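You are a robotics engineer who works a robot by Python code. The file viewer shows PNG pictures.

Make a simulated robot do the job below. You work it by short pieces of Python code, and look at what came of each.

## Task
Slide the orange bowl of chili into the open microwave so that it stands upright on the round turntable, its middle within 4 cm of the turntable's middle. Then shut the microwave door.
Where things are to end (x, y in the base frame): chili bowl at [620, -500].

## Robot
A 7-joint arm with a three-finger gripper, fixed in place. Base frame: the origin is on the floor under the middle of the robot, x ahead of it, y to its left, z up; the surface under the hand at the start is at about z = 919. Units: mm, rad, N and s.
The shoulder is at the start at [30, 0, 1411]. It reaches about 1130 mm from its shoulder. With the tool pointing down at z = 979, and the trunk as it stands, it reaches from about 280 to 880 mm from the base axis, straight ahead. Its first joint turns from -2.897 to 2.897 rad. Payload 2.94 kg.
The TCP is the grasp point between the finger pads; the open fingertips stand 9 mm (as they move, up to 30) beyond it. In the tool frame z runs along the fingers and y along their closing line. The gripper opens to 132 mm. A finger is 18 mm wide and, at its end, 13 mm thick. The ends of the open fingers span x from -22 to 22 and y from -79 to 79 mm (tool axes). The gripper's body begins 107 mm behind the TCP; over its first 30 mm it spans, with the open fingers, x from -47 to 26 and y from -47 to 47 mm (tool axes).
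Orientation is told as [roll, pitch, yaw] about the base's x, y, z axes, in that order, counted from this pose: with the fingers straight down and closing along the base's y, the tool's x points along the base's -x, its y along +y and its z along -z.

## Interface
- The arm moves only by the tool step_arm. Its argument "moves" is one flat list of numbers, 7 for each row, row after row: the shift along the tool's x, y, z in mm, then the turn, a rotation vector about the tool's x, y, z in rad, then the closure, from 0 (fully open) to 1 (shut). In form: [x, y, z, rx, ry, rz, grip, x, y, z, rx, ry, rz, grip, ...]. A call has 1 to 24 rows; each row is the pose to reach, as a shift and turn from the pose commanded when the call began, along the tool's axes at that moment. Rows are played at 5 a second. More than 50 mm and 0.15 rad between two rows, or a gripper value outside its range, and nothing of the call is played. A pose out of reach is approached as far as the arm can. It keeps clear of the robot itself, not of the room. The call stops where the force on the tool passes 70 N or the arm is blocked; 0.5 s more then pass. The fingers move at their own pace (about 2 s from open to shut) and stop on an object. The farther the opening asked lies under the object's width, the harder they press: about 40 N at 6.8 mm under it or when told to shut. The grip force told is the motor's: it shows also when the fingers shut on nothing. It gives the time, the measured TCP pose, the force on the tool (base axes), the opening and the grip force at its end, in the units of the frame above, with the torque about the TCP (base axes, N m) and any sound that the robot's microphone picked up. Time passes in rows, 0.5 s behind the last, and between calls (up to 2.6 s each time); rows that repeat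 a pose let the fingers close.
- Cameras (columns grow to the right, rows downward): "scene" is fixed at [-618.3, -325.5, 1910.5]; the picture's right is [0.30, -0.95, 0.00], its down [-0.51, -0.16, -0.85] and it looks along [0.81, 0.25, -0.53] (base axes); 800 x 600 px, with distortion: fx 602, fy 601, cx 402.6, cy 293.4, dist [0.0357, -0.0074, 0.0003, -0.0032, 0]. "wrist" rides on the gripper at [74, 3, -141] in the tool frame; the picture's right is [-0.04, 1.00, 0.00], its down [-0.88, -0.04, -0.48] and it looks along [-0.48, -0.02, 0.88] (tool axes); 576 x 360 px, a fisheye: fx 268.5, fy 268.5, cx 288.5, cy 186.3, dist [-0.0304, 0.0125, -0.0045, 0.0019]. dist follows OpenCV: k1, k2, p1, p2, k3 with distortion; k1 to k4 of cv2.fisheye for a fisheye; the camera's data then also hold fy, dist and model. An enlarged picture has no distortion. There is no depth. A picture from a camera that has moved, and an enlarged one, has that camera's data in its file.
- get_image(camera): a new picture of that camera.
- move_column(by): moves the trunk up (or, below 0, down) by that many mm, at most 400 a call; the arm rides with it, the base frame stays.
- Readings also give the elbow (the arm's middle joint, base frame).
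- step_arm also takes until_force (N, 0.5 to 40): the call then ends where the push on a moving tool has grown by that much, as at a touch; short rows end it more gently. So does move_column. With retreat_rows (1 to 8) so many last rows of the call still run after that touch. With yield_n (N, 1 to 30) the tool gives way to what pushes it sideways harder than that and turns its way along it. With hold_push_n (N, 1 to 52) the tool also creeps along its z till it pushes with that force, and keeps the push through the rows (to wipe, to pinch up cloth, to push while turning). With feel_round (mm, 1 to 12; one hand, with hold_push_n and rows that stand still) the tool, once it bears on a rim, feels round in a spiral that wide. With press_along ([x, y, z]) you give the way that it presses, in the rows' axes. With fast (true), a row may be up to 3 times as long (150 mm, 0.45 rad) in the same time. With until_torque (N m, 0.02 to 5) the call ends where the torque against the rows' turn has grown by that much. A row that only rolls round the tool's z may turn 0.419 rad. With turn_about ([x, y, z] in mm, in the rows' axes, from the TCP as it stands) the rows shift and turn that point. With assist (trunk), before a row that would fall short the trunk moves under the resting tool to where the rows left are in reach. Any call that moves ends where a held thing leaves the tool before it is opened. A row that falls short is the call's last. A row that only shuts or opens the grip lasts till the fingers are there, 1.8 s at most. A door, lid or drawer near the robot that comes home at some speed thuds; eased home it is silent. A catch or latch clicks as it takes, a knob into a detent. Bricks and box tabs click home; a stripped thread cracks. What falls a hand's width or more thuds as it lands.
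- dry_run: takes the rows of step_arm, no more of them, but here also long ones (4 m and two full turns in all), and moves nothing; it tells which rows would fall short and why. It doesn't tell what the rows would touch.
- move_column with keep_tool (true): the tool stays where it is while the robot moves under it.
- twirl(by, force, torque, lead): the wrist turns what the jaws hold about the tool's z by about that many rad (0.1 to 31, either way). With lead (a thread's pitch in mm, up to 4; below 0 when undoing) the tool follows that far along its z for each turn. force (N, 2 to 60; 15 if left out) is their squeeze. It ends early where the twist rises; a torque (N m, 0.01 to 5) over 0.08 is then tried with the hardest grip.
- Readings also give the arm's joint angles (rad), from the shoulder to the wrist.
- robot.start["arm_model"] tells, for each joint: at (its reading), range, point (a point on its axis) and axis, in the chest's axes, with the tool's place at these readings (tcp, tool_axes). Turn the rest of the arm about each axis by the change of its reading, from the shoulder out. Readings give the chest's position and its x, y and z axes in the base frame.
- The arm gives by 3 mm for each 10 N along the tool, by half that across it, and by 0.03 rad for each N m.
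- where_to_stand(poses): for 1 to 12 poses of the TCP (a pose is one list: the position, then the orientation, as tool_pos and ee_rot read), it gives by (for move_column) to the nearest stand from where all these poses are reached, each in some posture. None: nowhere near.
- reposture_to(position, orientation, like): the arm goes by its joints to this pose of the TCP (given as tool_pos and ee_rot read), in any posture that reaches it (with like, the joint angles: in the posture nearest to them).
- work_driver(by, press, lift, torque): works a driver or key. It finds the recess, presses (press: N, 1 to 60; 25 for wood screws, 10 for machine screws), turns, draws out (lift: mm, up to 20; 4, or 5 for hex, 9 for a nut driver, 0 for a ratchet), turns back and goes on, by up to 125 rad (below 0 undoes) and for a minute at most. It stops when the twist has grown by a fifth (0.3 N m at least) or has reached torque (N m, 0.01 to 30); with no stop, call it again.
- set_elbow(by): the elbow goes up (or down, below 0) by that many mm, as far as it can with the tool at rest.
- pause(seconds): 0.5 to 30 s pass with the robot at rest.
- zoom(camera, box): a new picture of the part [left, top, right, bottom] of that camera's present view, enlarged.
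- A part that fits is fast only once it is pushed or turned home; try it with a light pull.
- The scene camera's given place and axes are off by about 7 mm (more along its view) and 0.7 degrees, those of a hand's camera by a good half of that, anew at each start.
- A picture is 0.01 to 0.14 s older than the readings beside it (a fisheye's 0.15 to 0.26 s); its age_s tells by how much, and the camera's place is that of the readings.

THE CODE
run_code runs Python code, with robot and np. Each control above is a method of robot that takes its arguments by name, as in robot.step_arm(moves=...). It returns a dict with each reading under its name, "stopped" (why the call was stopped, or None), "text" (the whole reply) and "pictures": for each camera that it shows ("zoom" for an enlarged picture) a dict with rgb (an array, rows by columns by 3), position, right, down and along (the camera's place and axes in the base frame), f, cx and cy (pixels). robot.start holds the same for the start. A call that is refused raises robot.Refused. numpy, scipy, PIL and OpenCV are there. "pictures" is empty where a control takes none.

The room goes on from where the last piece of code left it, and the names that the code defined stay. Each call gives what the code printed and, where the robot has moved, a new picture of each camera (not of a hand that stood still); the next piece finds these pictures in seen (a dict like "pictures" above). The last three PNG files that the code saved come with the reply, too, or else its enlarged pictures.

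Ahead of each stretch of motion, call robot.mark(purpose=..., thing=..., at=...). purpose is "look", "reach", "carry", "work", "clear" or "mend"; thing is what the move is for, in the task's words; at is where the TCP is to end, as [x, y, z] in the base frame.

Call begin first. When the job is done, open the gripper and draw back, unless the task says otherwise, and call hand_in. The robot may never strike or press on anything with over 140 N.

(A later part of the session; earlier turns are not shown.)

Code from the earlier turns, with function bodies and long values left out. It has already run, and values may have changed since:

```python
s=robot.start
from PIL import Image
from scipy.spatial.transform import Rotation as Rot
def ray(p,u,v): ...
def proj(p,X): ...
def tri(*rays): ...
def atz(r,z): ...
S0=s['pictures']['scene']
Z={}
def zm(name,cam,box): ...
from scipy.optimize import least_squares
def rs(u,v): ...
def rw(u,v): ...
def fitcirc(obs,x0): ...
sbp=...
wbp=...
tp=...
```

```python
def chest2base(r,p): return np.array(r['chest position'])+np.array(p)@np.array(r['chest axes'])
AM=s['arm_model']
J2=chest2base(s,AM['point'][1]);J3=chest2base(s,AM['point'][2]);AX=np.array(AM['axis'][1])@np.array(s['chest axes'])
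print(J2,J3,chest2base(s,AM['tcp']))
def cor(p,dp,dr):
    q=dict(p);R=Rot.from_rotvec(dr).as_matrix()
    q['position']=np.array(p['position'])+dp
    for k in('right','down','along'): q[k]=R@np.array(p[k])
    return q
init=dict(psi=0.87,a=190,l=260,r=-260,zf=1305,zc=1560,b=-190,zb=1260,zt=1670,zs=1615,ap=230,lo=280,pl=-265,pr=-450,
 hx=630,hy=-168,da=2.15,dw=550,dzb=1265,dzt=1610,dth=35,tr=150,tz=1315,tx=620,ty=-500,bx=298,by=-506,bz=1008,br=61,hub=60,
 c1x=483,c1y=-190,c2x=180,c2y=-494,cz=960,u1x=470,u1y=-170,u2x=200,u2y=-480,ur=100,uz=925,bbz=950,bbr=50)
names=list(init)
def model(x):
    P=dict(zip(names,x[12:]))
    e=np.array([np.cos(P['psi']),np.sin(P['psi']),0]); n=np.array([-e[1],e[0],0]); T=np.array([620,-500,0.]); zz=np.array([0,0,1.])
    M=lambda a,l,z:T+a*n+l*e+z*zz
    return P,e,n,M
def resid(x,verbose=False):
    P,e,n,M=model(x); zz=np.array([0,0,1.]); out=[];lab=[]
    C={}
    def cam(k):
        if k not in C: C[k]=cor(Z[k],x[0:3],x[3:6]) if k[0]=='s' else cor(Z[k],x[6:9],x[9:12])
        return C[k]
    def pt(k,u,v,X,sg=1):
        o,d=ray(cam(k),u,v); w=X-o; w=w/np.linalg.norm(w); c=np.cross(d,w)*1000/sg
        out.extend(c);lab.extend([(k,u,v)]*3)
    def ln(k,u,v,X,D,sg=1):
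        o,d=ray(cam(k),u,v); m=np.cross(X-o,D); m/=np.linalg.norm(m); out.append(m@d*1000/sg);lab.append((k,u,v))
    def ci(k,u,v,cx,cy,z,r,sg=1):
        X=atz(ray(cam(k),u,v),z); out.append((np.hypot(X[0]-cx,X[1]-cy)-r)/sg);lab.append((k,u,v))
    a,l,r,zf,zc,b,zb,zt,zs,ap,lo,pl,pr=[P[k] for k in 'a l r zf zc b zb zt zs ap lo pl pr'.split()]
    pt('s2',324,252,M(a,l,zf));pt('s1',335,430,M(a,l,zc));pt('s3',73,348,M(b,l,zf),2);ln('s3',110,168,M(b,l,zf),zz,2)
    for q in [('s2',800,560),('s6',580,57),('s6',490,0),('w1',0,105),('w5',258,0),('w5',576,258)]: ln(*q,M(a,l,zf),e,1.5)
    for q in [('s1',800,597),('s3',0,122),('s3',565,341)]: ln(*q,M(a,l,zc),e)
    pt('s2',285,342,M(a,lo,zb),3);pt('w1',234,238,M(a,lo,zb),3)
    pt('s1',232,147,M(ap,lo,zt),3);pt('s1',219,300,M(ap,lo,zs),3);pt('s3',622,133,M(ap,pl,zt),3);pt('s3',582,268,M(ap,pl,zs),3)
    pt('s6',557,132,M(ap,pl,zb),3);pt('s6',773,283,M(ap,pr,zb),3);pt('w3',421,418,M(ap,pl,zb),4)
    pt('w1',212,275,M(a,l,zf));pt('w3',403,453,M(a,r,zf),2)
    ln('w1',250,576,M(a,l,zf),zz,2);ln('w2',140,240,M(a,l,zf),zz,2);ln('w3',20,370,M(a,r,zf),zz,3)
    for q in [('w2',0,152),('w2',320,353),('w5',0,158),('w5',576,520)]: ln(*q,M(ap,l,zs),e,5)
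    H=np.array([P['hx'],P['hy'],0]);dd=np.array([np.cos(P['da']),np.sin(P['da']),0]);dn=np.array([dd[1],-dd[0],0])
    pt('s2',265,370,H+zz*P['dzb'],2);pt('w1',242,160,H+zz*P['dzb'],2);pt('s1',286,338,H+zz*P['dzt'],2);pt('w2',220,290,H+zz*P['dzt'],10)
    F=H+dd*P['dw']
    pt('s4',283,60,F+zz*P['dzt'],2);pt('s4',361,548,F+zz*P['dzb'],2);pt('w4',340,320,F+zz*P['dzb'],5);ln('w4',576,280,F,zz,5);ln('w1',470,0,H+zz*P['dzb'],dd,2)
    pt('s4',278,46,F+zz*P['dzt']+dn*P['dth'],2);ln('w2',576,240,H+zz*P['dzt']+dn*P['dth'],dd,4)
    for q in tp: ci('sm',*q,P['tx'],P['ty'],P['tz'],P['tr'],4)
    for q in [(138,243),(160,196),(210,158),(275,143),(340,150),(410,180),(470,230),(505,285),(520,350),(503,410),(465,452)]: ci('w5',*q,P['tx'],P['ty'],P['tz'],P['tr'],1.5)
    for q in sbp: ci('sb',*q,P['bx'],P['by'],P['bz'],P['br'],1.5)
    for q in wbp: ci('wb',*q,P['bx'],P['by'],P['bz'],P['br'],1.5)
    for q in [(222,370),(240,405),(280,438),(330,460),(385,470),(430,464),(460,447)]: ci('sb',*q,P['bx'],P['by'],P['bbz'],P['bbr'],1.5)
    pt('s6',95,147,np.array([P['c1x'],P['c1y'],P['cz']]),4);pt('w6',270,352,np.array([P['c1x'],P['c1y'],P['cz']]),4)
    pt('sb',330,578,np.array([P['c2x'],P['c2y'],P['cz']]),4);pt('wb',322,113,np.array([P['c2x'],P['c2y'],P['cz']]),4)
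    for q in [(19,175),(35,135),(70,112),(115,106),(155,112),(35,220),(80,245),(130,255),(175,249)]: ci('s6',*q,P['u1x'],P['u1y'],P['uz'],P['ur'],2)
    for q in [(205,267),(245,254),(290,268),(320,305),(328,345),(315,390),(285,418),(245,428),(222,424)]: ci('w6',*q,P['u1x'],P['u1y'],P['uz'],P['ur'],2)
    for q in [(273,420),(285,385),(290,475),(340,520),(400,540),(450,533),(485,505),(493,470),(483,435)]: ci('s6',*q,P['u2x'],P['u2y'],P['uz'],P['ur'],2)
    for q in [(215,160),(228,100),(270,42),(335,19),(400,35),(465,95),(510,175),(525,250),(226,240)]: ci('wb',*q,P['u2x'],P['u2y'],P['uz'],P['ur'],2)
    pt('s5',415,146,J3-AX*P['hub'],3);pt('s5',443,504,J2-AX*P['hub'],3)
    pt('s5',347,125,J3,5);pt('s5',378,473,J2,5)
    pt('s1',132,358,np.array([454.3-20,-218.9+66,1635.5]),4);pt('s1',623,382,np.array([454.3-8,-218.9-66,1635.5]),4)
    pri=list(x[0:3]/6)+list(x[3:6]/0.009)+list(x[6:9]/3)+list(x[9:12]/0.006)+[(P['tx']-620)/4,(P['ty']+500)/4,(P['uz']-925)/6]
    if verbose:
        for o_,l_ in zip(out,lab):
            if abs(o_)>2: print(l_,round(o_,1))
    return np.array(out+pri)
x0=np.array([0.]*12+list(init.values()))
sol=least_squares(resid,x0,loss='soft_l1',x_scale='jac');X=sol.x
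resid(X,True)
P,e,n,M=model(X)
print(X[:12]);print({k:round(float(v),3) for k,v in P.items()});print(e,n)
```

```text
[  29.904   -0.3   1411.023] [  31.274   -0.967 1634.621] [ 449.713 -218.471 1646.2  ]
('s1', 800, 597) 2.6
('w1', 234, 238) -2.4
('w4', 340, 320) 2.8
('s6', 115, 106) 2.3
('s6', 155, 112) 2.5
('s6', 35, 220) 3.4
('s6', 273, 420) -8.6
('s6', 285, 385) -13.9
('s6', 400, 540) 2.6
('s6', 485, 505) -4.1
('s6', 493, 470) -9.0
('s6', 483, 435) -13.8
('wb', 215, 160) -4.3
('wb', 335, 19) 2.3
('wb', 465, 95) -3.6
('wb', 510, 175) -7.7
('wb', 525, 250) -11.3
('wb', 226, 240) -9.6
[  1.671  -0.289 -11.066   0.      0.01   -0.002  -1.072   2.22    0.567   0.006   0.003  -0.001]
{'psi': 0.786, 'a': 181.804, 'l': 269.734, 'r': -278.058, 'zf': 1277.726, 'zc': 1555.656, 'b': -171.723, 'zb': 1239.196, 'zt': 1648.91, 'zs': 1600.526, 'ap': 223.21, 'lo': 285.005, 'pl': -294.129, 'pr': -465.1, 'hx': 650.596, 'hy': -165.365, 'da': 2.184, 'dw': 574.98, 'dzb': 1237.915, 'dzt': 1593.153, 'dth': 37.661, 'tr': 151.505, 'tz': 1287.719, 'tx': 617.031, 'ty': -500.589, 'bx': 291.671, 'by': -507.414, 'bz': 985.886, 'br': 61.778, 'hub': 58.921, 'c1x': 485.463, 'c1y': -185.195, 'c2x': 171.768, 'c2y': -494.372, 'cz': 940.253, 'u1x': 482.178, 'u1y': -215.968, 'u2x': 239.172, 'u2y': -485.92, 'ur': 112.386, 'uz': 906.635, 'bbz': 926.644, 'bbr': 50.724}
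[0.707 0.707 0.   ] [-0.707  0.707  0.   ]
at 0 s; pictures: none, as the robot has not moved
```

```python
import inspect
init['ur2']=90; names=list(init)
_old=resid
def resid(x,verbose=False,extra=None):
    P,e,n,M=model(x); zz=np.array([0,0,1.]); out=[];lab=[]
    C={}
    def cam(k):
        if k not in C: C[k]=cor(Z[k],x[0:3],x[3:6]) if k[0]=='s' else cor(Z[k],x[6:9],x[9:12])
        return C[k]
    def pt(k,u,v,X,sg=1):
        o,d=ray(cam(k),u,v); w=X-o; w=w/np.linalg.norm(w); c=np.cross(d,w)*1000/sg
        out.extend(c);lab.extend([(k,u,v)]*3)
    def ln(k,u,v,X,D,sg=1):
        o,d=ray(cam(k),u,v); m=np.cross(X-o,D); m/=np.linalg.norm(m); out.append(m@d*1000/sg);lab.append((k,u,v))
    def ci(k,u,v,cx,cy,z,r,sg=1):
        X=atz(ray(cam(k),u,v),z); out.append((np.hypot(X[0]-cx,X[1]-cy)-r)/sg);lab.append((k,u,v))
    a,l,r,zf,zc,b,zb,zt,zs,ap,lo,pl,pr=[P[k] for k in 'a l r zf zc b zb zt zs ap lo pl pr'.split()]
    pt('s2',324,252,M(a,l,zf));pt('s1',335,430,M(a,l,zc));pt('s3',73,348,M(b,l,zf),2);ln('s3',110,168,M(b,l,zf),zz,2)
    for q in [('s2',800,560),('s6',580,57),('s6',490,0),('w1',0,105),('w5',258,0),('w5',576,258)]: ln(*q,M(a,l,zf),e,1.5)
    for q in [('s3',0,122),('s3',565,341)]: ln(*q,M(a,l,zc),e)
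    pt('s2',285,342,M(a,lo,zb),3);pt('w1',234,238,M(a,lo,zb),3)
    pt('s1',232,147,M(ap,lo,zt),3);pt('s1',219,300,M(ap,lo,zs),3);pt('s3',622,133,M(ap,pl,zt),3);pt('s3',582,268,M(ap,pl,zs),3)
    pt('s6',557,132,M(ap,pl,zb),3);pt('s6',773,283,M(ap,pr,zb),3);pt('w3',421,418,M(ap,pl,zb),4)
    pt('w1',212,275,M(a,l,zf));pt('w3',403,453,M(a,r,zf),2)
    ln('w1',250,576,M(a,l,zf),zz,2);ln('w2',140,240,M(a,l,zf),zz,2);ln('w3',20,370,M(a,r,zf),zz,3)
    for q in [('w2',0,152),('w2',320,353),('w5',0,158),('w5',576,520)]: ln(*q,M(ap,l,zs),e,5)
    H=np.array([P['hx'],P['hy'],0]);dd=np.array([np.cos(P['da']),np.sin(P['da']),0]);dn=np.array([dd[1],-dd[0],0])
    pt('s2',265,370,H+zz*P['dzb'],2);pt('w1',242,160,H+zz*P['dzb'],2);pt('s1',286,338,H+zz*P['dzt'],2);pt('w2',220,290,H+zz*P['dzt'],10)
    F=H+dd*P['dw']
    pt('s4',283,60,F+zz*P['dzt'],2);pt('s4',361,548,F+zz*P['dzb'],2);pt('w4',340,320,F+zz*P['dzb'],5);ln('w4',576,280,F,zz,5);ln('w1',470,0,H+zz*P['dzb'],dd,2)
    pt('s4',278,46,F+zz*P['dzt']+dn*P['dth'],2);ln('w2',576,240,H+zz*P['dzt']+dn*P['dth'],dd,4)
    for q in tp: ci('sm',*q,P['tx'],P['ty'],P['tz'],P['tr'],4)
    for q in [(138,243),(160,196),(210,158),(275,143),(340,150),(410,180),(470,230),(505,285),(520,350),(503,410),(465,452)]: ci('w5',*q,P['tx'],P['ty'],P['tz'],P['tr'],1.5)
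    for q in sbp: ci('sb',*q,P['bx'],P['by'],P['bz'],P['br'],1.5)
    for q in wbp: ci('wb',*q,P['bx'],P['by'],P['bz'],P['br'],1.5)
    for q in [(222,370),(240,405),(280,438),(330,460),(385,470),(430,464),(460,447)]: ci('sb',*q,P['bx'],P['by'],P['bbz'],P['bbr'],1.5)
    pt('s6',95,147,np.array([P['c1x'],P['c1y'],P['cz']]),4);pt('w6',270,352,np.array([P['c1x'],P['c1y'],P['cz']]),4)
    pt('sb',330,578,np.array([P['c2x'],P['c2y'],P['cz']]),4);pt('wb',322,113,np.array([P['c2x'],P['c2y'],P['cz']]),4)
    for q in [(19,175),(35,135),(70,112),(115,106),(155,112),(35,220),(80,245),(130,255),(175,249)]: ci('s6',*q,P['u1x'],P['u1y'],P['uz'],P['ur'],2)
    for q in [(205,267),(245,254),(290,268),(320,305),(328,345),(315,390),(285,418),(245,428),(222,424)]: ci('w6',*q,P['u1x'],P['u1y'],P['uz'],P['ur'],2)
    for q in [(273,420),(285,385),(290,475),(340,520),(400,540),(450,533),(485,505),(493,470),(483,435)]: ci('s6',*q,P['u2x'],P['u2y'],P['uz'],P['ur2'],2)
    for q in [(215,160),(228,100),(270,42),(335,19),(400,35),(465,95),(510,175),(525,250),(226,240)]: ci('wb',*q,P['u2x'],P['u2y'],P['uz'],P['ur2'],2)
    pt('s5',415,146,J3-AX*P['hub'],3);pt('s5',443,504,J2-AX*P['hub'],3)
    pt('s5',347,125,J3,5);pt('s5',378,473,J2,5)
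    pt('s1',132,358,np.array([454.3-20,-218.9+66,1635.5]),4);pt('s1',623,382,np.array([454.3-8,-218.9-66,1635.5]),4)
    if extra: extra(P,M,pt,ln,ci)
    pri=list(x[0:3]/6)+list(x[3:6]/0.009)+list(x[6:9]/3)+list(x[9:12]/0.006)+[(P['tx']-620)/4,(P['ty']+500)/4,(P['uz']-922)/4]
    if verbose:
        for o_,l_ in zip(out,lab):
            if abs(o_)>2: print(l_,round(o_,1))
    return np.array(out+pri)
sol=least_squares(resid,np.r_[X,90],loss='soft_l1',x_scale='jac');X=sol.x
resid(X,True)
P,e,n,M=model(X)
print(X[:12]);print({k:round(float(v),3) for k,v in P.items()});print(e,n)
cov=np.linalg.inv(sol.jac.T@sol.jac);print({k:round(float(v),1) for k,v in zip(names,np.sqrt(np.diag(cov))[12:])})
def mw(Xp): 
    d=np.array(Xp,float)-[620,-500,0]; return np.array([d@n,d@e,d[2]])
print('bowl',mw([P['bx'],P['by'],P['bz']]),'tcp',mw(s['tool_pos']),'base',mw([0,0,0]),'hinge',mw([P['hx'],P['hy'],0]))
cs=lambda k:cor(Z[k],X[0:3],X[3:6])
for nm,q,z in [('pan near',(360,238),985),('pan r',(520,165),985),('pan l',(215,112),985),('tray r',(705,290),950),('tray n',(400,458),950),('tray l',(95,147),950)]:
    Q=atz(ray(cs('s6'),*q),z);print(nm,Q,mw(Q))
```

```text
('w1', 234, 238) -2.4
('w4', 340, 320) 2.3
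('s6', 35, 220) 3.0
[  1.472  -1.146 -13.106   0.002   0.009  -0.002  -1.25    2.867   2.15    0.008   0.001  -0.003]
{'psi': 0.783, 'a': 181.612, 'l': 271.159, 'r': -278.305, 'zf': 1277.791, 'zc': 1555.126, 'b': -170.987, 'zb': 1238.954, 'zt': 1648.454, 'zs': 1600.351, 'ap': 222.346, 'lo': 286.8, 'pl': -294.579, 'pr': -465.055, 'hx': 652.849, 'hy': -164.509, 'da': 2.185, 'dw': 575.543, 'dzb': 1237.787, 'dzt': 1593.226, 'dth': 39.101, 'tr': 151.886, 'tz': 1287.813, 'tx': 617.919, 'ty': -500.579, 'bx': 292.385, 'by': -506.255, 'bz': 986.058, 'br': 61.8, 'hub': 59.33, 'c1x': 487.146, 'c1y': -183.883, 'c2x': 172.478, 'c2y': -492.959, 'cz': 940.289, 'u1x': 483.949, 'u1y': -216.201, 'u2x': 214.169, 'u2y': -484.87, 'ur': 114.39, 'uz': 907.21, 'bbz': 926.933, 'bbr': 50.668, 'ur2': 90.969}
[0.709 0.705 0.   ] [-0.705  0.709  0.   ]
{'psi': 0.0, 'a': 2.9, 'l': 3.8, 'r': 3.5, 'zf': 3.2, 'zc': 2.3, 'b': 6.0, 'zb': 4.3, 'zt': 3.2, 'zs': 3.2, 'ap': 3.2, 'lo': 4.7, 'pl': 3.8, 'pr': 4.9, 'hx': 4.5, 'hy': 2.7, 'da': 0.0, 'dw': 3.4, 'dzb': 3.9, 'dzt': 2.7, 'dth': 4.3, 'tr': 1.0, 'tz': 3.0, 'tx': 3.6, 'ty': 2.7, 'bx': 3.3, 'by': 2.8, 'bz': 4.2, 'br': 0.4, 'hub': 4.0, 'c1x': 5.3, 'c1y': 4.0, 'c2x': 4.8, 'c2y': 5.0, 'cz': 7.9, 'u1x': 4.1, 'u1y': 2.8, 'u2x': 3.5, 'u2y': 3.0, 'ur': 1.0, 'uz': 4.8, 'bbz': 5.4, 'bbr': 2.0, 'ur2': 0.9}
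bowl [ 226.554 -236.737  986.058] tcp [ 316.17    80.688 1644.5  ] base [791.711 -87.139   0.   ] hinge [214.751 259.836   0.   ]
pan near [ 377.08  -449.687  985.   ] [ 206.953 -136.791  985.   ]
pan r [ 527.561 -598.803  985.   ] [  -4.891 -135.215  985.   ]
pan l [ 522.207 -299.045  985.   ] [211.457  72.336 985.   ]
tray r [ 439.058 -761.67   950.   ] [ -57.987 -312.808  950.   ]
tray n [ 167.813 -492.974  950.   ] [ 323.802 -315.713  950.   ]
tray l [ 471.461 -183.863  950.   ] [328.917 117.561 950.   ]
at 0 s; pictures: none, as the robot has not moved
```

```python
S0c=cor(S0,X[0:3],X[3:6]); cw=lambda k:cor(Z[k],X[6:9],X[9:12])
def rsc(u,v): return ray(S0c,(u+.5)/2-.5,(v+.5)/2-.5)
def axdist(r,c):
    o,d=r; t=-((o[:2]-c)@d[:2])/(d[:2]@d[:2]); Q=o+t*d; return round(float(np.linalg.norm(Q[:2]-c)),1), round(float(Q[2]),1)
for nm,q in [('ball3 L',(522,320)),('ball3 R',(706,330)),('ring L',(545,490)),('ring R',(713,490)),('ball2 L',(552,625)),('ball2 R',(730,625)),('cup L',(545,740)),('cup R',(757,750)),('cup Lb',(556,830)),('cup Rb',(752,820))]:
    print(nm,axdist(rsc(*q),np.array([30,0.])))
for nm,q in [('trunk L',(405,930)),('trunk R',(880,900)),('trunk L',(415,1050)),('trunk R',(868,1050)),('trunk L',(455,1190)),('trunk R',(840,1190))]:
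    print(nm,axdist(rsc(*q),np.array([4,0.])))
top=[rsc(*q) for q in [(410,900),(440,985),(520,1030),(640,1045),(760,1005),(840,925),(862,830),(830,760),(770,718),(530,740),(470,785)]]
for z in (1150,1180,1200,1220,1240):
    f=least_squares(lambda x:[np.linalg.norm(atz(r,z)[:2]-x[:2])-x[2] for r in top],[0,0,200]); print(z,f.x,np.abs(f.fun).max(), 'mast foot',atz(rsc(408,815),z+30))
for nm,q,z in [('stove corner',(424,340),900),('stove edge',(115,0),900),('handle',(435,287),820),('handle',(195,5),820),('handle',(435,287),860)]:
    Q=atz(ray(cw('w6'),*q),z);print(nm,Q,mw(Q))
for z in (780,820,860): print('handle scene',z,mw(atz(rsc(945,1105),z)),mw(atz(rsc(1020,1195),z)))
for q in [(1195,118),(1600,228),(1208,92),(1600,195)]: print('cab',mw(atz(rsc(*q),1648)))
print('chili',[ (z,least_squares(lambda x:[np.linalg.norm(atz(ray(cs('sb'),*q),z)[:2]-x[:2])-x[2] for q in [(233,270),(262,238),(325,224),(390,237),(450,275),(488,325),(496,365)]],[290,-500,55]).x) for z in (950,955,960,965)])
axes=np.array(AM['axis']);axes/=np.linalg.norm(axes,axis=1)[:,None];pts=np.array(AM['point']);q0=np.array(AM['at']);RNG=np.array(AM['range'])
def fk(q,dz=0):
    R=np.eye(3);t=np.zeros(3);js=[]
    for i in range(7):
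        js.append(R@pts[i]+t)
        Ri=Rot.from_rotvec(axes[i]*(q[i]-q0[i])).as_matrix()
        t=R@(pts[i]-Ri@pts[i])+t;R=R@Ri
    Cx=np.array(s['chest axes']).T;c0=np.array(s['chest position'])+[0,0,dz]
    js=[Cx@j+c0 for j in js]
    return Cx@(R@np.array(AM['tcp'])+t)+c0, Cx@R@np.array(AM['tool_axes']).T, np.array(js)
print(fk(q0));print(fk(np.zeros(7)))
```

```text
ball3 L (52.1, 1642.3)
ball3 R (58.4, 1629.4)
ring L (52.5, 1526.7)
ring R (57.5, 1517.1)
ball2 L (60.2, 1421.1)
ball2 R (64.8, 1406.9)
cup L (76.8, 1322.0)
cup R (81.3, 1289.9)
cup Lb (78.8, 1232.2)
cup Rb (75.4, 1216.5)
trunk L (182.6, 1213.9)
trunk R (185.8, 1172.9)
trunk L (196.8, 1091.4)
trunk R (180.8, 985.2)
trunk L (194.6, 903.1)
trunk R (158.9, 764.0)
1150 [ 64.243  31.392 194.349] 10.038896842153463 mast foot [  15.058  225.58  1180.   ]
1180 [ 36.905  17.02  186.548] 9.635939026582946 mast foot [ -11.367  202.487 1210.   ]
1200 [ 18.68    7.439 181.347] 9.367298861683139 mast foot [ -28.983  187.091 1230.   ]
1220 [  0.455  -2.142 176.146] 9.098665019633358 mast foot [ -46.599  171.696 1250.   ]
1240 [-17.77  -11.723 170.946] 8.830020679836736 mast foot [ -64.215  156.301 1270.   ]
stove corner [487.591  33.416 900.   ] [471.626 282.194 900.   ]
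stove edge [ 114.881 -344.343  900.   ] [ 466.524 -248.455  900.   ]
handle [424.938  65.175 820.   ] [538.322 260.156 820.   ]
handle [  99.963 -259.413  820.   ] [ 537.269 -199.153  820.   ]
handle [423.043  53.664 860.   ] [531.496 250.696 860.   ]
handle scene 780 [ 517.522 -144.12   780.   ] [ 506.211 -257.249  780.   ]
handle scene 820 [ 534.613 -165.984  820.   ] [ 523.708 -275.062  820.   ]
handle scene 860 [ 551.705 -187.847  860.   ] [ 541.204 -292.876  860.   ]
cab [  82.651  168.49  1648.   ]
cab [ 100.108 -253.376 1648.   ]
cab [ -20.571  260.383 1648.   ]
cab [  17.922 -198.749 1648.   ]
chili [(950, array([ 294.534, -506.385,   50.543])), (955, array([ 289.724, -505.437,   50.276])), (960, array([ 284.915, -504.488,   50.009])), (965, array([ 280.105, -503.54 ,   49.743]))]
(array([ 449.713, -218.471, 1646.2  ]), array([[-1.   , -0.   ,  0.002],
       [ 0.   ,  1.   , -0.   ],
       [-0.002, -0.   , -1.   ]]), array([[  29.97 ,   -0.347, 1233.021],
       [  29.904,   -0.3  , 1411.023],
       [  31.274,   -0.967, 1634.621],
       [  85.032,  -28.933, 1853.753],
       [ 200.476,  -89.048, 1901.389],
       [ 449.217, -218.452, 1914.204],
       [ 449.307, -218.431, 1844.203]]))
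(array([  29.684,   -0.283, 2539.032]), array([[ 1., -0., -0.],
       [ 0.,  1.,  0.],
       [ 0., -0.,  1.]]), array([[  29.97 ,   -0.347, 1233.021],
       [  29.89 ,   -0.336, 1411.023],
       [  29.853,   -0.295, 1634.626],
       [  71.395,   -0.289, 1858.155],
       [  29.736,   -0.326, 1990.347],
       [  29.703,   -0.296, 2271.028],
       [  29.743,   -0.286, 2341.029]]))
at 0 s; pictures: none, as the robot has not moved
```

```python
R0=np.diag([-1.,1,-1]);J1=np.array([30.,-0.3]);D=np.radians
def Rof(rd): return Rot.from_euler('xyz',rd['ee_rot']).as_matrix()@R0
def eul(R): return Rot.from_matrix(R@R0).as_euler('xyz')
def Rhp(h,th,ro=0): return Rot.from_euler('xyz',[0,-(np.pi/2-th),h]).as_matrix()@R0@Rot.from_rotvec([0,0,ro]).as_matrix()
def cyl(h,r,z,th,ro=0): return np.array([J1[0]+r*np.cos(h),J1[1]+r*np.sin(h),z]),Rhp(h,th,ro)
def tocyl(p): return np.arctan2(p[1]-J1[1],p[0]-J1[0]),np.hypot(p[0]-J1[0],p[1]-J1[1]),p[2]
def rows(rd,poses,grip,dz=0):
    p0=np.array(rd['tool_pos']);Rr=Rof(rd);out=[]
    g=np.broadcast_to(grip,(len(poses),))
    for (p,R),gi in zip(poses,g):
        out+=list(Rr.T@(p+[0,0,dz]-p0))+list(Rot.from_matrix(Rr.T@R).as_rotvec())+[float(gi)]
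    return [float(v) for v in out]
def steps(rd,poses):
    pp=[(np.array(rd['tool_pos']),Rof(rd))]+list(poses)
    return np.array([[np.linalg.norm(b[0]-a[0]),Rot.from_matrix(a[1].T@b[1]).magnitude()] for a,b in zip(pp,pp[1:])])
def ease(N,acc=0.3,dec=None):
    dec=acc if dec is None else dec
    t=(np.arange(N)+.5)/N; v=np.ones(N)
    if acc>0: v=np.minimum(v,np.sin(np.clip(t/acc,0,1)*np.pi/2))
    if dec>0: v=np.minimum(v,np.sin(np.clip((1-t)/dec,0,1)*np.pi/2))
    return np.cumsum(v)/v.sum()
def sm(t): t=np.clip(t,0,1); return t*t*(3-2*t)
TH=D(32);hb,rb,_=tocyl([P['bx'],P['by'],0]);ht,rt,_=tocyl([620,-500,0]);h0,r0,z0=tocyl(s['tool_pos'])
print(np.degrees([hb,ht,h0]),rb,rt,r0)
DZ=170
path1=[cyl(h0+(hb-h0)*u,r0+(rb-95-r0)*u-30*np.sin(np.pi*u),z0+(1032+DZ-z0)*u,D(90)+(TH-D(90))*u,h0*(1-u)) for u in ease(18)]
print(steps(s,path1).max(0))
hand=np.array([[x,y,z] for x in(-22,22) for y in(-86,86) for z in(9,-70)]+[[x,y,z] for x in(-47,26) for y in(-47,47) for z in(-107,-200)])
for p,R in path1[::2]: 
    Q=np.array([mw(p+R@h_) for h_ in hand]); print(p,'min a',Q[:,0].min().round(),'min l',Q[:,1].min().round())
r=robot.dry_run(moves=rows(s,path1,0));print(r['text']);print({k:v for k,v in r.items() if k not in('text','pictures')})
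rest=[cyl(hb,rb-95,1032,TH),cyl(hb,rb,962,TH),cyl(hb,rb-10,1020,TH),cyl(D(-57),520,1120,TH),cyl(D(-50),495,1220,TH),cyl(D(-44),495,1300,TH),cyl(ht,520,1345,TH),cyl(ht,650,1345,TH),cyl(ht,rt,1323,TH),cyl(ht,600,1360,TH),cyl(ht,480,1400,TH)]
mv=rows(s,path1[2::3],0)+rows(s,rest,0,dz=DZ)
print(robot.dry_run(moves=mv)['text'])
```

```text
[-62.589 -40.263 -27.258] 569.9437797067463 773.1753294046571 477.3012151671102
[37.49   0.105]
[ 452.026 -221.125 1639.951] min a 240.0 min l 1.0
[ 434.709 -237.227 1605.822] min a 245.0 min l -28.0
[ 405.583 -262.304 1548.793] min a 255.0 min l -72.0
[ 374.697 -288.627 1486.021] min a 269.0 min l -115.0
[ 345.878 -315.334 1423.25 ] min a 283.0 min l -153.0
[ 318.818 -343.712 1360.479] min a 296.0 min l -192.0
[ 292.24  -374.085 1297.707] min a 290.0 min l -230.0
[ 267.022 -402.697 1240.678] min a 279.0 min l -270.0
[ 250.878 -419.69  1206.549] min a 274.0 min l -293.0
every row is in reach
{'stopped': None, 'every row is in reach': ''}
every row is in reach
at 0 s; pictures: scene, wrist
```

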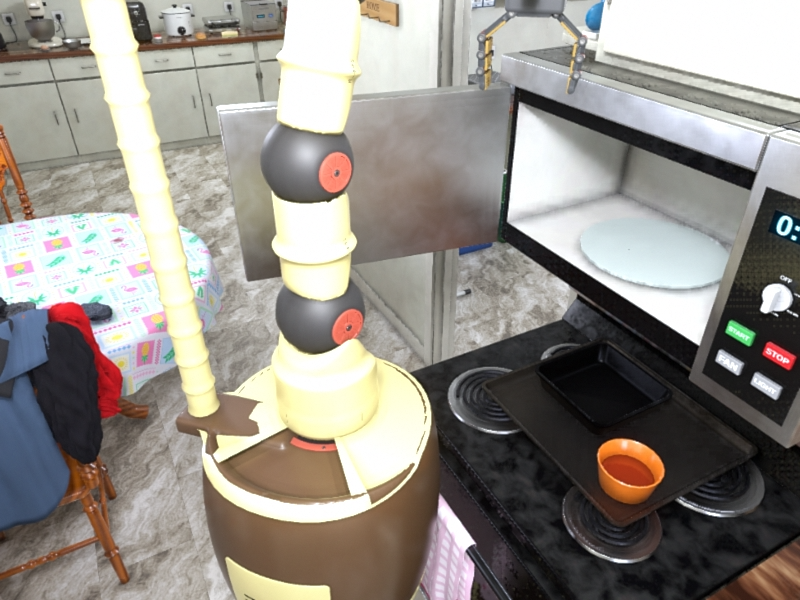

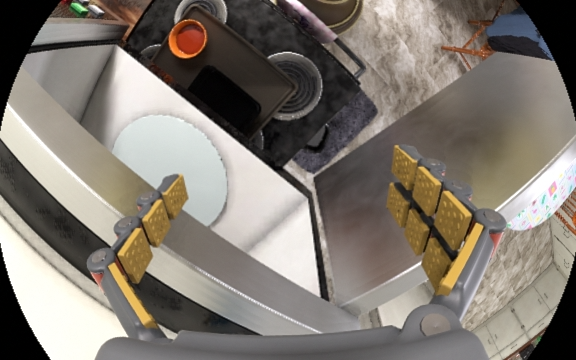

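```python
path1=[cyl(h0+(hb-h0)*u,r0+(rb-95-r0)*u-35*np.sin(np.pi*u**0.7),z0+(1032+DZ-z0)*u,D(90)+(TH-D(90))*u,h0*(1-u)) for u in ease(18)]
print(steps(s,path1).max(0))
dr=robot.dry_run(moves=rows(s,path1,0));print(dr['text'])
assert 'every row is in reach' in dr['text']
robot.mark(purpose='reach',thing='orange bowl of chili',at=[float(v) for v in path1[-1][0]])
r=robot.step_arm(moves=rows(s,path1,0));print(r['text']);print(path1[-1][0],eul(path1[-1][1]))
```

```text
[37.508  0.105]
every row is in reach
clock: 4.8
tool_pos: [248.6, -422.7, 1201.1]
ee_rot: [-0.001, -1.013, -1.093]
force: [0.3, -0.7, 0.1]
ft_torque: [-0.01, -0.01, 0.01]
width: 131.9
finger_force: 0.0
joint angles: [1.098, -0.209, 1.056, 2.157, -0.005, -0.876, 0.002]
elbow: [95.9, -133.1, 1747.4]
joints allow a turn about the tool's z of: [2.967, -2.967]
trunk travel left (down, up): [-475.0, 65.0]
chest position: [2.3, -1.4, 1411.9]
chest axes: [[1.0, 0.0, -0.0014], [0.0, 1.0, 0.0008], [0.0014, -0.0008, 1.0]]
[ 248.65  -421.921 1202.   ] [-0.    -1.012 -1.092]
at 5 s; pictures: scene, wrist
```

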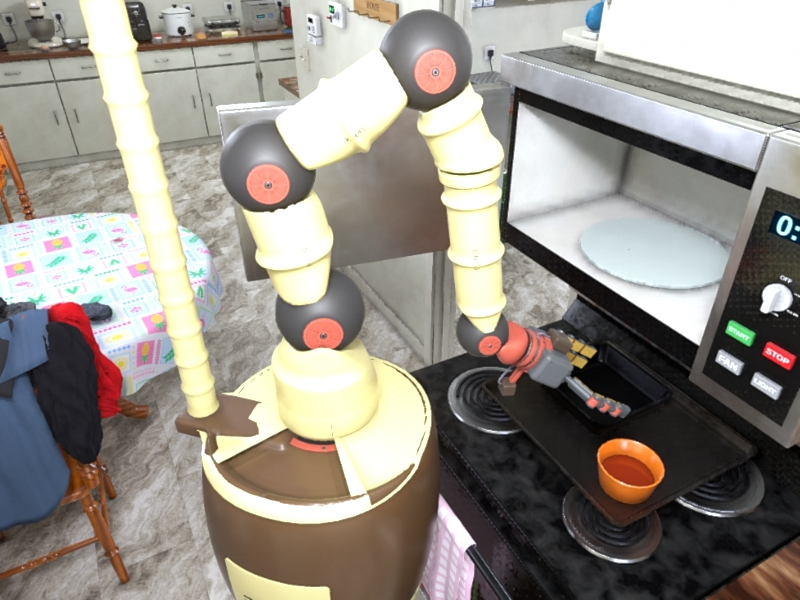

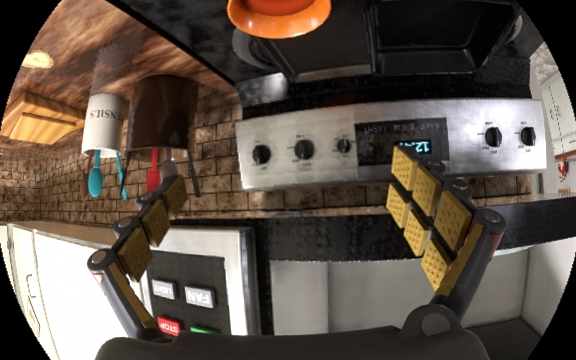

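```python
r1=r;W1=seen['wrist'];S1=seen['scene']
p=zm('sh','scene',[445,290,645,440])
from PIL import ImageDraw
def tool2base(rd,Q): return np.array(rd['tool_pos'])+np.atleast_2d(Q)@Rof(rd).T
im=Image.fromarray(p['rgb']).resize((1600,1204),Image.LANCZOS);d=ImageDraw.Draw(im)
for q in [(0,0,0),(0,-66,9),(0,66,9),(74,3,-141),(94,3,-141),(0,0,-268),(-47,-47,-107),(26,-47,-107)]:
    u,v=proj(cs('sh'),tool2base(r1,q))[0]*2+.5; d.ellipse([u-4,v-4,u+4,v+4],fill='lime');d.text((u+6,v),str(q),fill='cyan')
im.save('sh2.png')
zm('wA','wrist',[200,0,360,100])
print(W1['position'])
```

```text
sh (602, 800, 3) {'position': array([-618.3, -325.5, 1910.5]), 'right': array([ 0.297, -0.955,  0.   ]), 'down': array([-0.507, -0.158, -0.848]), 'along': array([ 0.809,  0.252, -0.531]), 'f': 2412.7, 'cx': -170.1, 'cy': 13.9, 'age_s': 0.021}
wA (576, 576, 3) {'position': array([ 179.9, -281.6, 1212.6]), 'right': array([0.898, 0.439, 0.036]), 'down': array([-0.005, -0.073,  0.997]), 'along': array([ 0.441, -0.895, -0.063]), 'f': 757.9, 'cx': 321.1, 'cy': 752.6, 'age_s': 0.188}
[ 179.9 -281.6 1212.6]
at 5 s; pictures: sh.png, sh2.png, wA.png
```

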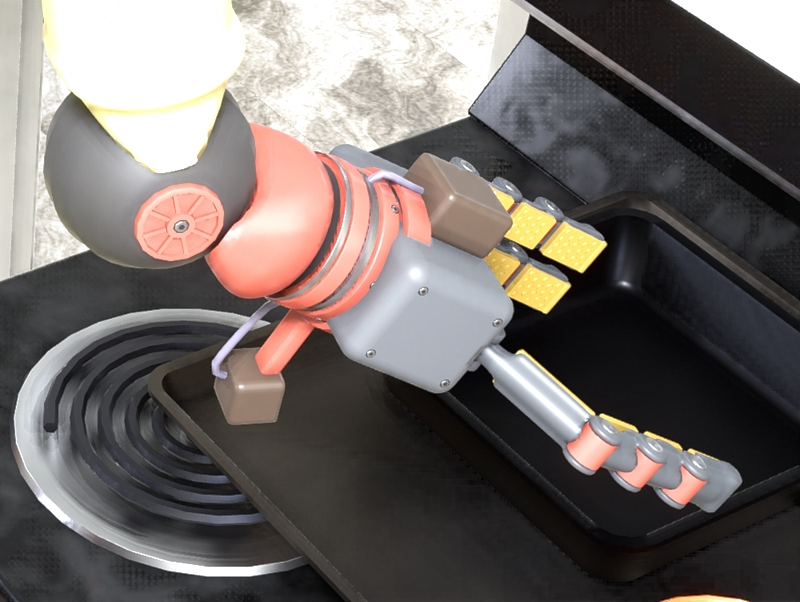

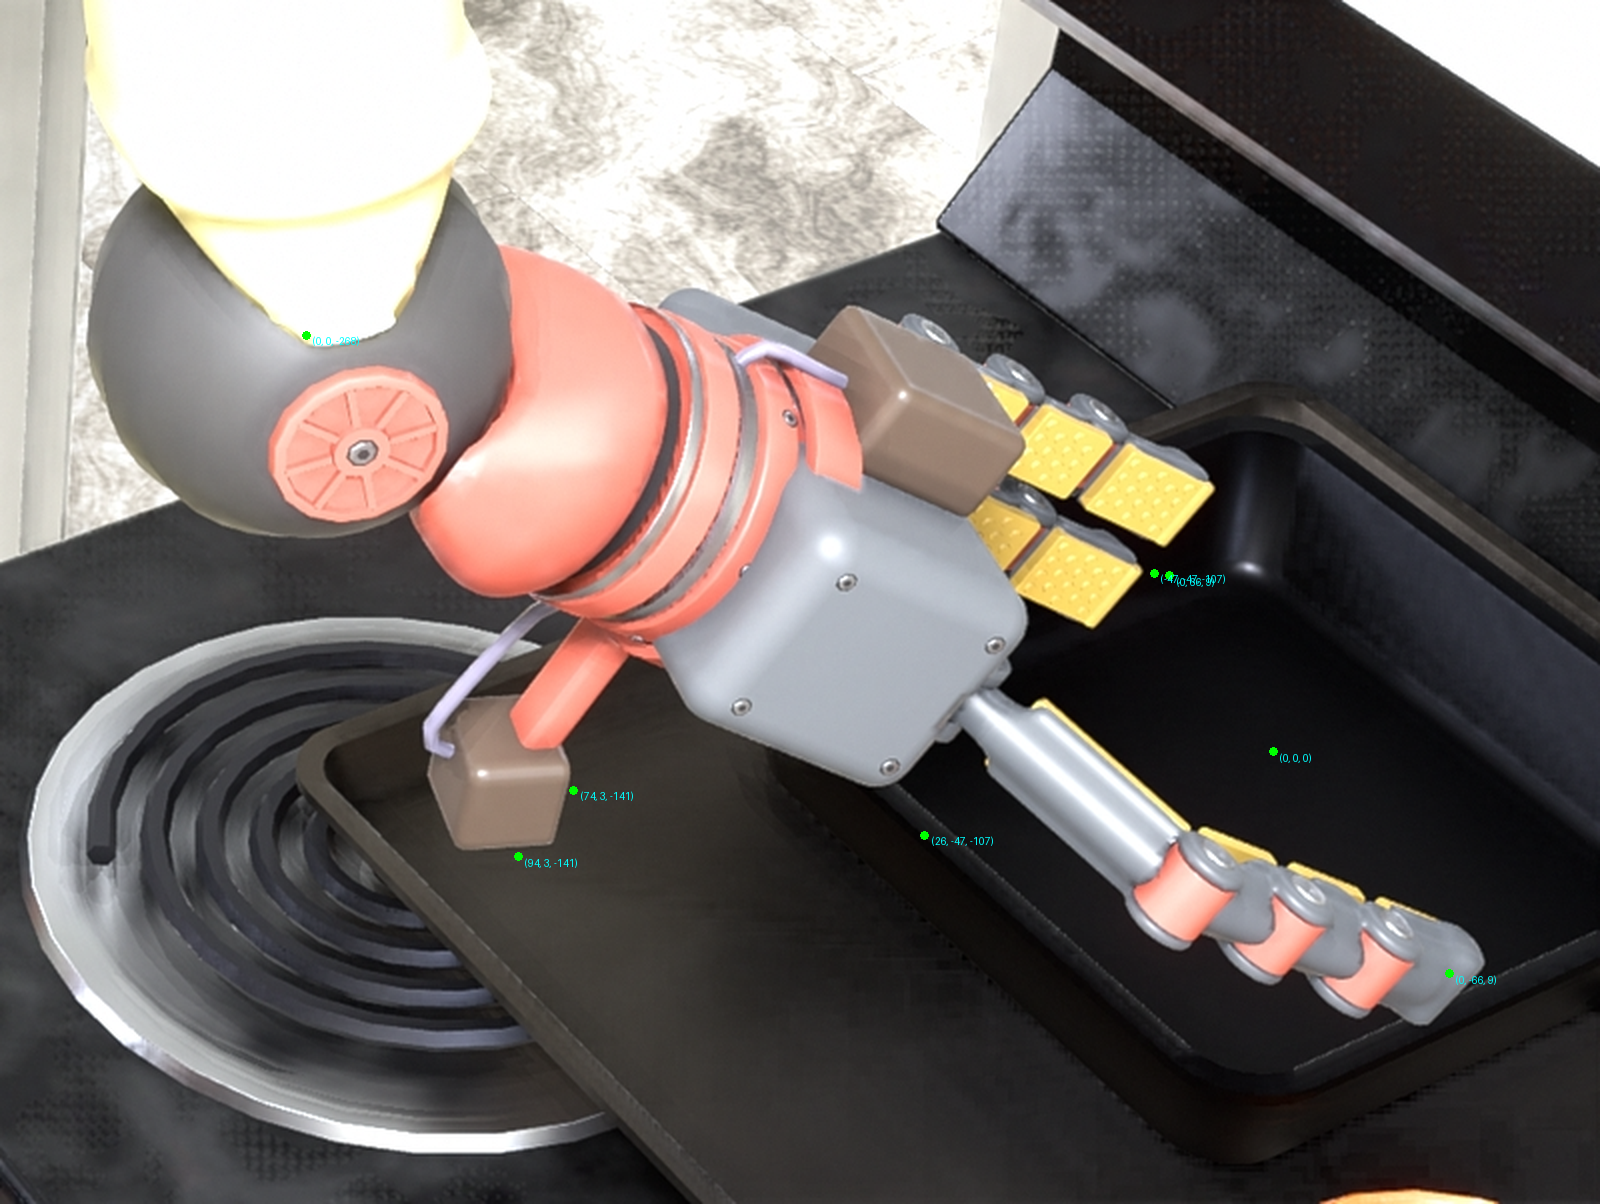

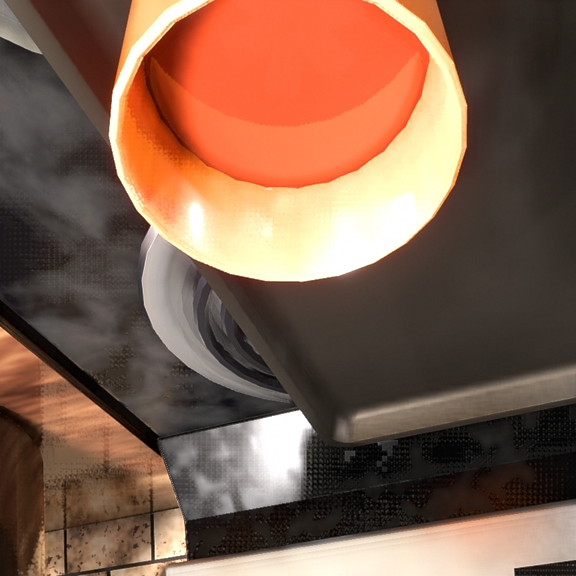

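```python
Q,err=tri(ray(cs('sb'),245,84),ray(cw('wb'),455,540));print('pan corner',Q,err,'lateral',(Q[:2]-[P['bx'],P['by']])@[-np.sin(hb),np.cos(hb)])
wAp=[(110,130),(118,80),(140,38),(170,8),(120,180),(150,228),(200,262),(260,280),(310,281),(370,266),(420,230),(452,185),(467,130),(460,80),(435,32),(405,5)]
print(fitcirc([ray(Z['wA'],*q) for q in wAp]+[ray(cw('wb'),*q) for q in wbp]+[ray(cs('sb'),*q) for q in sbp],[292,-506,986,62]))
robot.mark(purpose='reach',thing='orange bowl of chili',at=[248.6,-422.,1031.])
r=robot.move_column(by=-DZ);print(r['text']);r2=r
zm('wB','wrist',[200,60,380,240]);
```

```text
pan corner [ 387.799 -453.209  974.895] [3.1, 3.1] lateral 109.12192706301948
(array([ 290.113, -506.785,  988.679,   61.548]), np.float64(3.8390977843166425))
clock: 7.8
tool_pos: [248.3, -422.5, 1033.1]
ee_rot: [-0.001, -1.014, -1.093]
force: [-0.1, 0.0, 0.6]
ft_torque: [0.01, -0.03, 0.03]
width: 131.9
finger_force: 0.0
joint angles: [1.1, -0.218, 1.073, 2.145, -0.007, -0.874, 0.002]
elbow: [97.4, -132.4, 1577.5]
trunk travel left (down, up): [-305.0, 235.0]
chest position: [1.0, -1.3, 1244.5]
chest axes: [[1.0, 0.0, -0.0014], [0.0, 1.0, 0.0008], [0.0014, -0.0008, 1.0]]
wB (576, 576, 3) {'position': array([ 179.2, -281.2, 1044.3]), 'right': array([0.897, 0.44 , 0.034]), 'down': array([-0.003, -0.072,  0.997]), 'along': array([ 0.441, -0.895, -0.063]), 'f': 753.0, 'cx': 282.4, 'cy': 410.4, 'age_s': 0.176}
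at 8 s; pictures: scene, wrist, wB.png
```

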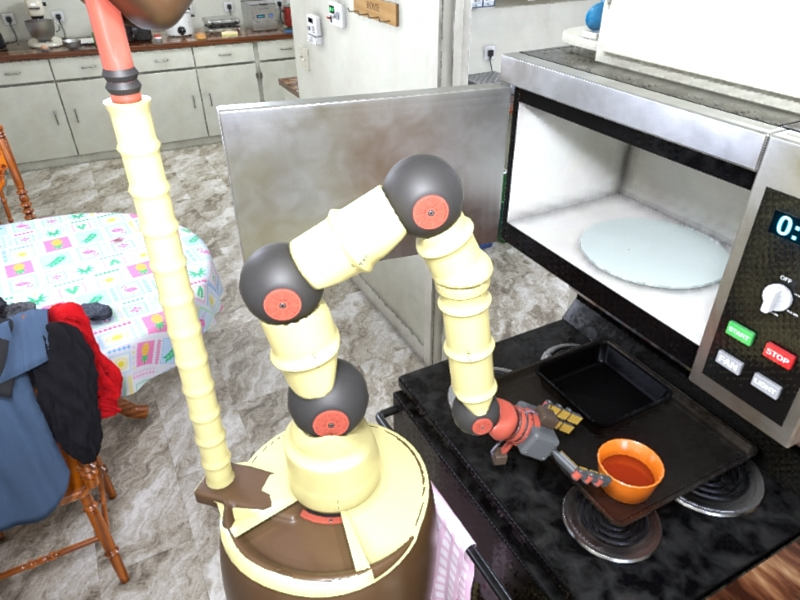

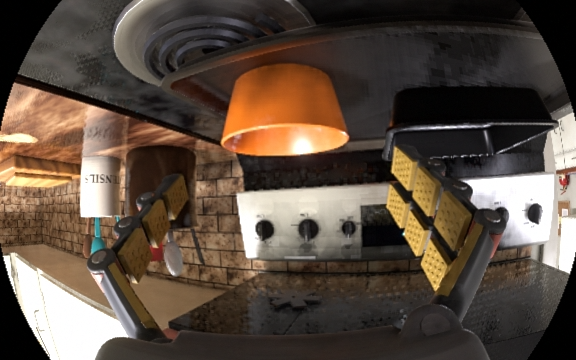

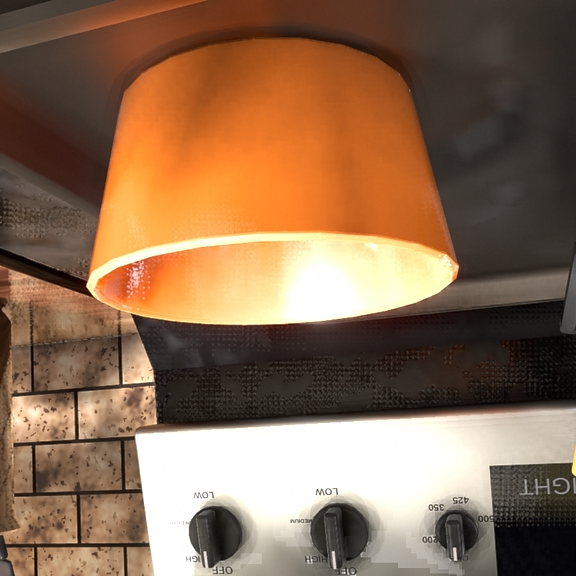

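```python
zm('wL','wrist',[140,160,210,230]);zm('wR','wrist',[370,135,470,250]);zm('sg','scene',[490,390,690,540])
```

```text
wL (576, 576, 3) {'position': array([ 179.2, -281.2, 1044.3]), 'right': array([0.897, 0.44 , 0.034]), 'down': array([-0.003, -0.072,  0.997]), 'along': array([ 0.441, -0.895, -0.063]), 'f': 1750.1, 'cx': 1104.0, 'cy': 222.2, 'age_s': 0.176}
wR (576, 576, 3) {'position': array([ 179.2, -281.2, 1044.3]), 'right': array([0.897, 0.44 , 0.034]), 'down': array([-0.003, -0.072,  0.997]), 'along': array([ 0.441, -0.895, -0.063]), 'f': 1090.5, 'cx': -340.2, 'cy': 255.4, 'age_s': 0.176}
sg (602, 800, 3) {'position': array([-618.3, -325.5, 1910.5]), 'right': array([ 0.297, -0.955,  0.   ]), 'down': array([-0.507, -0.158, -0.848]), 'along': array([ 0.809,  0.252, -0.531]), 'f': 2419.6, 'cx': -351.0, 'cy': -386.1, 'age_s': 0.042}
at 8 s; pictures: wL.png, wR.png, sg.png
```

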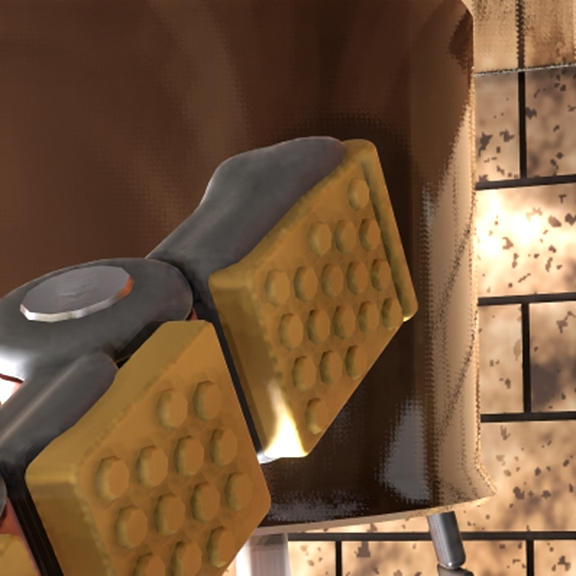

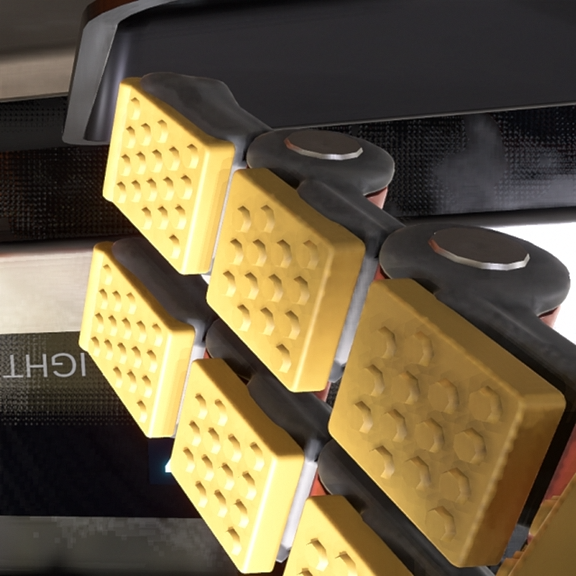

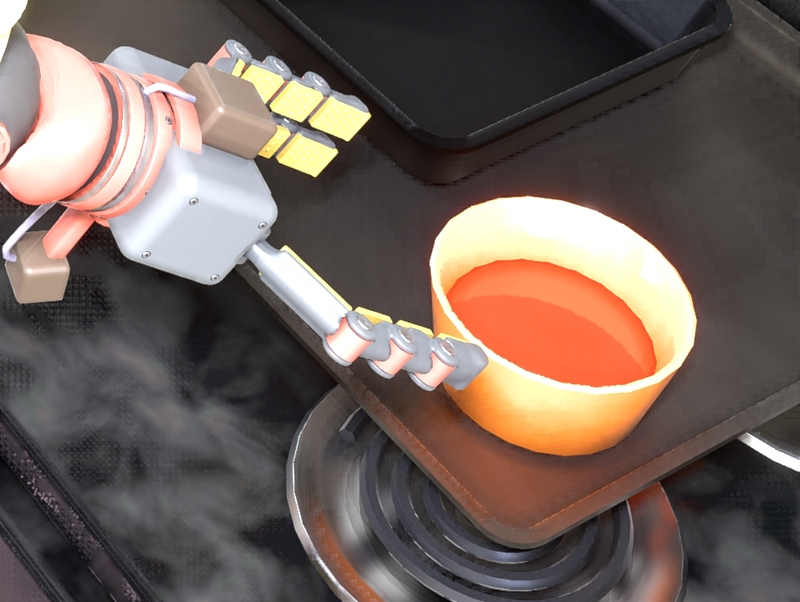

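```python
Rs=Rof(s);RD={'wA':r1,'wB':r2,'wL':r2,'wR':r2}
def camw(p,rd,x):
    Rk=Rof(rd)@Rs.T
    return cor(p,Rk@x[6:9],Rk@x[9:12])
wBrim=[(87,287),(95,269),(125,253),(165,242),(215,235),(270,231),(330,231),(385,236),(425,244),(452,256),(459,268),(453,283),(425,299),(380,313),(320,321),(260,324),(200,322),(145,316),(105,304)]
wBbot=[(126,90),(145,71),(180,54),(225,42),(275,37),(320,40),(360,50),(390,66),(405,82)]
sgrim=[(430,262),(437,232),(465,208),(520,196),(580,207),(640,238),(680,276),(696,320),(690,350),(660,381),(610,393),(560,388),(500,365),(455,328),(435,292)]
def resid2(x,verbose=False):
    out=list(resid(x));Pp=dict(zip(names,x[12:]));o2=[];lab=[]
    def cam(k): return camw(Z[k],RD[k],x) if k[0]=='w' else cor(Z[k],x[0:3],x[3:6])
    def cpx(k,ptsl,c,z,rad,sg):
        a_=np.linspace(0,2*np.pi,1441);C=proj(cam(k),np.c_[c[0]+rad*np.cos(a_),c[1]+rad*np.sin(a_),np.full_like(a_,z)])
        for q in ptsl:
            i=np.argmin(np.linalg.norm(C[:-1]-q,axis=1));t=C[i+1]-C[i];t/=np.linalg.norm(t);w=np.array(q)-C[i]
            o2.append((t[0]*w[1]-t[1]*w[0])/sg);lab.append((k,q))
    def pt(k,u,v,Q,sg):
        o2.extend((proj(cam(k),Q)[0]-[u,v])/sg);lab.extend([(k,u,v)]*2)
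    c=[Pp['bx'],Pp['by']]
    cpx('wA',wAp,c,Pp['bz'],Pp['br'],2);cpx('wB',wBrim,c,Pp['bz'],Pp['br'],2);cpx('wB',wBbot,c,Pp['bbz'],Pp['bbr'],2)
    T=lambda q:tool2base(r2,q)
    pt('wL',374,143,T((9,-66,9)),8);pt('wL',416,314,T((-9,-66,9)),8)
    pt('wR',121,80,T((22,66,9)),5);pt('wR',103,196,T((4,66,9)),5);pt('wR',94,245,T((-4,66,9)),5);pt('wR',79,342,T((-22,66,9)),5)
    pt('sg',371,117,T((-22,66,9)),3);pt('sg',348,141,T((-4,66,9)),3);pt('sg',338,152,T((4,66,9)),3);pt('sg',316,177,T((22,66,9)),3)
    T=lambda q:tool2base(r1,q)
    pt('sh',607,244,T((-22,66,9)),3);pt('sh',582,273,T((-4,66,9)),3);pt('sh',571,285,T((4,66,9)),3);pt('sh',545,314,T((22,66,9)),3)
    pt('sh',150,167,T((0,0,-268)),6)
    if verbose:
        for o_,l_ in zip(o2,lab):
            if abs(o_)>1.2: print(l_,round(o_,1))
    return np.array(out+o2)
sol=least_squares(resid2,X,loss='soft_l1',x_scale='jac');X2=sol.x;resid2(X2,True)
P2=model(X2)[0];print(X2[:12]);print({k:round(float(v),2) for k,v in P2.items()})
# tool-frame view of the bowl
print('bowl in tool frame',Rof(r2).T@(np.array([P2['bx'],P2['by'],P2['bz']])-r2['tool_pos']))
for k,q,y in [('wL',(374,143),-66),('wL',(416,314),-66),('wL',(247,277),-66),('wL',(305,455),-66),('wR',(121,80),66),('wR',(79,342),66),('wR',(205,146),66),('wR',(182,272),66),('wR',(250,168),66),('wR',(330,250),66)]:
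    o,d_=ray(camw(Z[k],r2,X2),*q);o=Rof(r2).T@(o-r2['tool_pos']);d_=Rof(r2).T@d_;print(k,q,o+d_*(y-o[1])/d_[1])
```

```text
('wA', (452, 185)) -1.3
('wB', (380, 313)) 1.9
('wB', (320, 321)) 1.5
('wL', 416, 314) 1.3
[  0.144  -1.984 -11.498   0.      0.011  -0.004  -1.469  -1.256  -1.862   0.007   0.004  -0.002]
{'psi': 0.79, 'a': 180.45, 'l': 266.19, 'r': -280.75, 'zf': 1275.74, 'zc': 1553.59, 'b': -173.52, 'zb': 1237.07, 'zt': 1647.36, 'zs': 1598.77, 'ap': 221.9, 'lo': 281.51, 'pl': -297.3, 'pr': -468.59, 'hx': 649.1, 'hy': -168.83, 'da': 2.18, 'dw': 575.08, 'dzb': 1236.11, 'dzt': 1591.57, 'dth': 36.75, 'tr': 151.3, 'tz': 1285.66, 'tx': 615.56, 'ty': -503.55, 'bx': 290.71, 'by': -510.78, 'bz': 982.63, 'br': 62.05, 'hub': 62.45, 'c1x': 484.17, 'c1y': -188.23, 'c2x': 170.17, 'c2y': -497.26, 'cz': 937.77, 'u1x': 480.94, 'u1y': -220.39, 'u2x': 211.74, 'u2y': -489.14, 'ur': 114.12, 'uz': 904.61, 'bbz': 922.99, 'bbr': 50.05, 'ur2': 91.06}
bowl in tool frame [ -8.886  -2.818 109.782]
wL (374, 143) [  9.34 -66.     6.96]
wL (416, 314) [ -8.442 -66.      6.322]
wL (247, 277) [ 10.485 -66.    -19.539]
wL (305, 455) [ -6.535 -66.    -19.252]
wR (121, 80) [21.963 66.     8.895]
wR (79, 342) [-21.495  66.      8.606]
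wR (205, 146) [ 22.661  66.    -17.125]
wR (182, 272) [  5.886  66.    -17.869]
wR (250, 168) [ 24.301  66.    -27.469]
wR (330, 250) [ 22.865  66.    -44.141]
at 8 s; pictures: none, as the robot has not moved
```

```python
X=X2;P,e,n,M=model(X)
hb,rb,_=tocyl([P['bx'],P['by'],0]);ha,ra,za=tocyl(r2['tool_pos']);ZG=958.
path2=[cyl(ha+(hb-ha)*sm(u*2.5),ra+(rb-ra)*u,za+(ZG-za)*u,TH) for u in ease(10,0.3,0.5)]
print(steps(r2,path2).max(0),path2[-1][0])
robot.mark(purpose='reach',thing='orange bowl of chili',at=[float(v) for v in path2[-1][0]])
r=robot.step_arm(moves=rows(r2,path2,0));print(r['text']);r3=r
zm('sg2','scene',[520,400,700,535]);
```

```text
[17.321  0.002] [ 290.713 -510.776  958.   ]
clock: 10.1
tool_pos: [290.1, -511.2, 956.9]
ee_rot: [-0.002, -1.013, -1.092]
force: [0.5, 0.0, -1.1]
ft_torque: [-0.01, -0.05, -0.01]
width: 131.9
finger_force: 0.0
joint angles: [1.107, 0.094, 1.131, 1.777, -0.014, -0.878, 0.002]
elbow: [137.4, -218.4, 1502.6]
joints allow a turn about the tool's z of: [2.967, -2.967]
trunk travel left (down, up): [-305.0, 235.0]
chest position: [3.8, -3.5, 1244.8]
chest axes: [[1.0, 0.0, -0.002], [0.0, 1.0, 0.0021], [0.002, -0.0021, 1.0]]
sg2 (602, 800, 3) {'position': array([-618.3, -325.5, 1910.5]), 'right': array([ 0.297, -0.955,  0.   ]), 'down': array([-0.507, -0.158, -0.848]), 'along': array([ 0.809,  0.252, -0.531]), 'f': 2690.3, 'cx': -523.5, 'cy': -473.9, 'age_s': 0.037}
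at 10 s; pictures: scene, wrist, sg2.png
```

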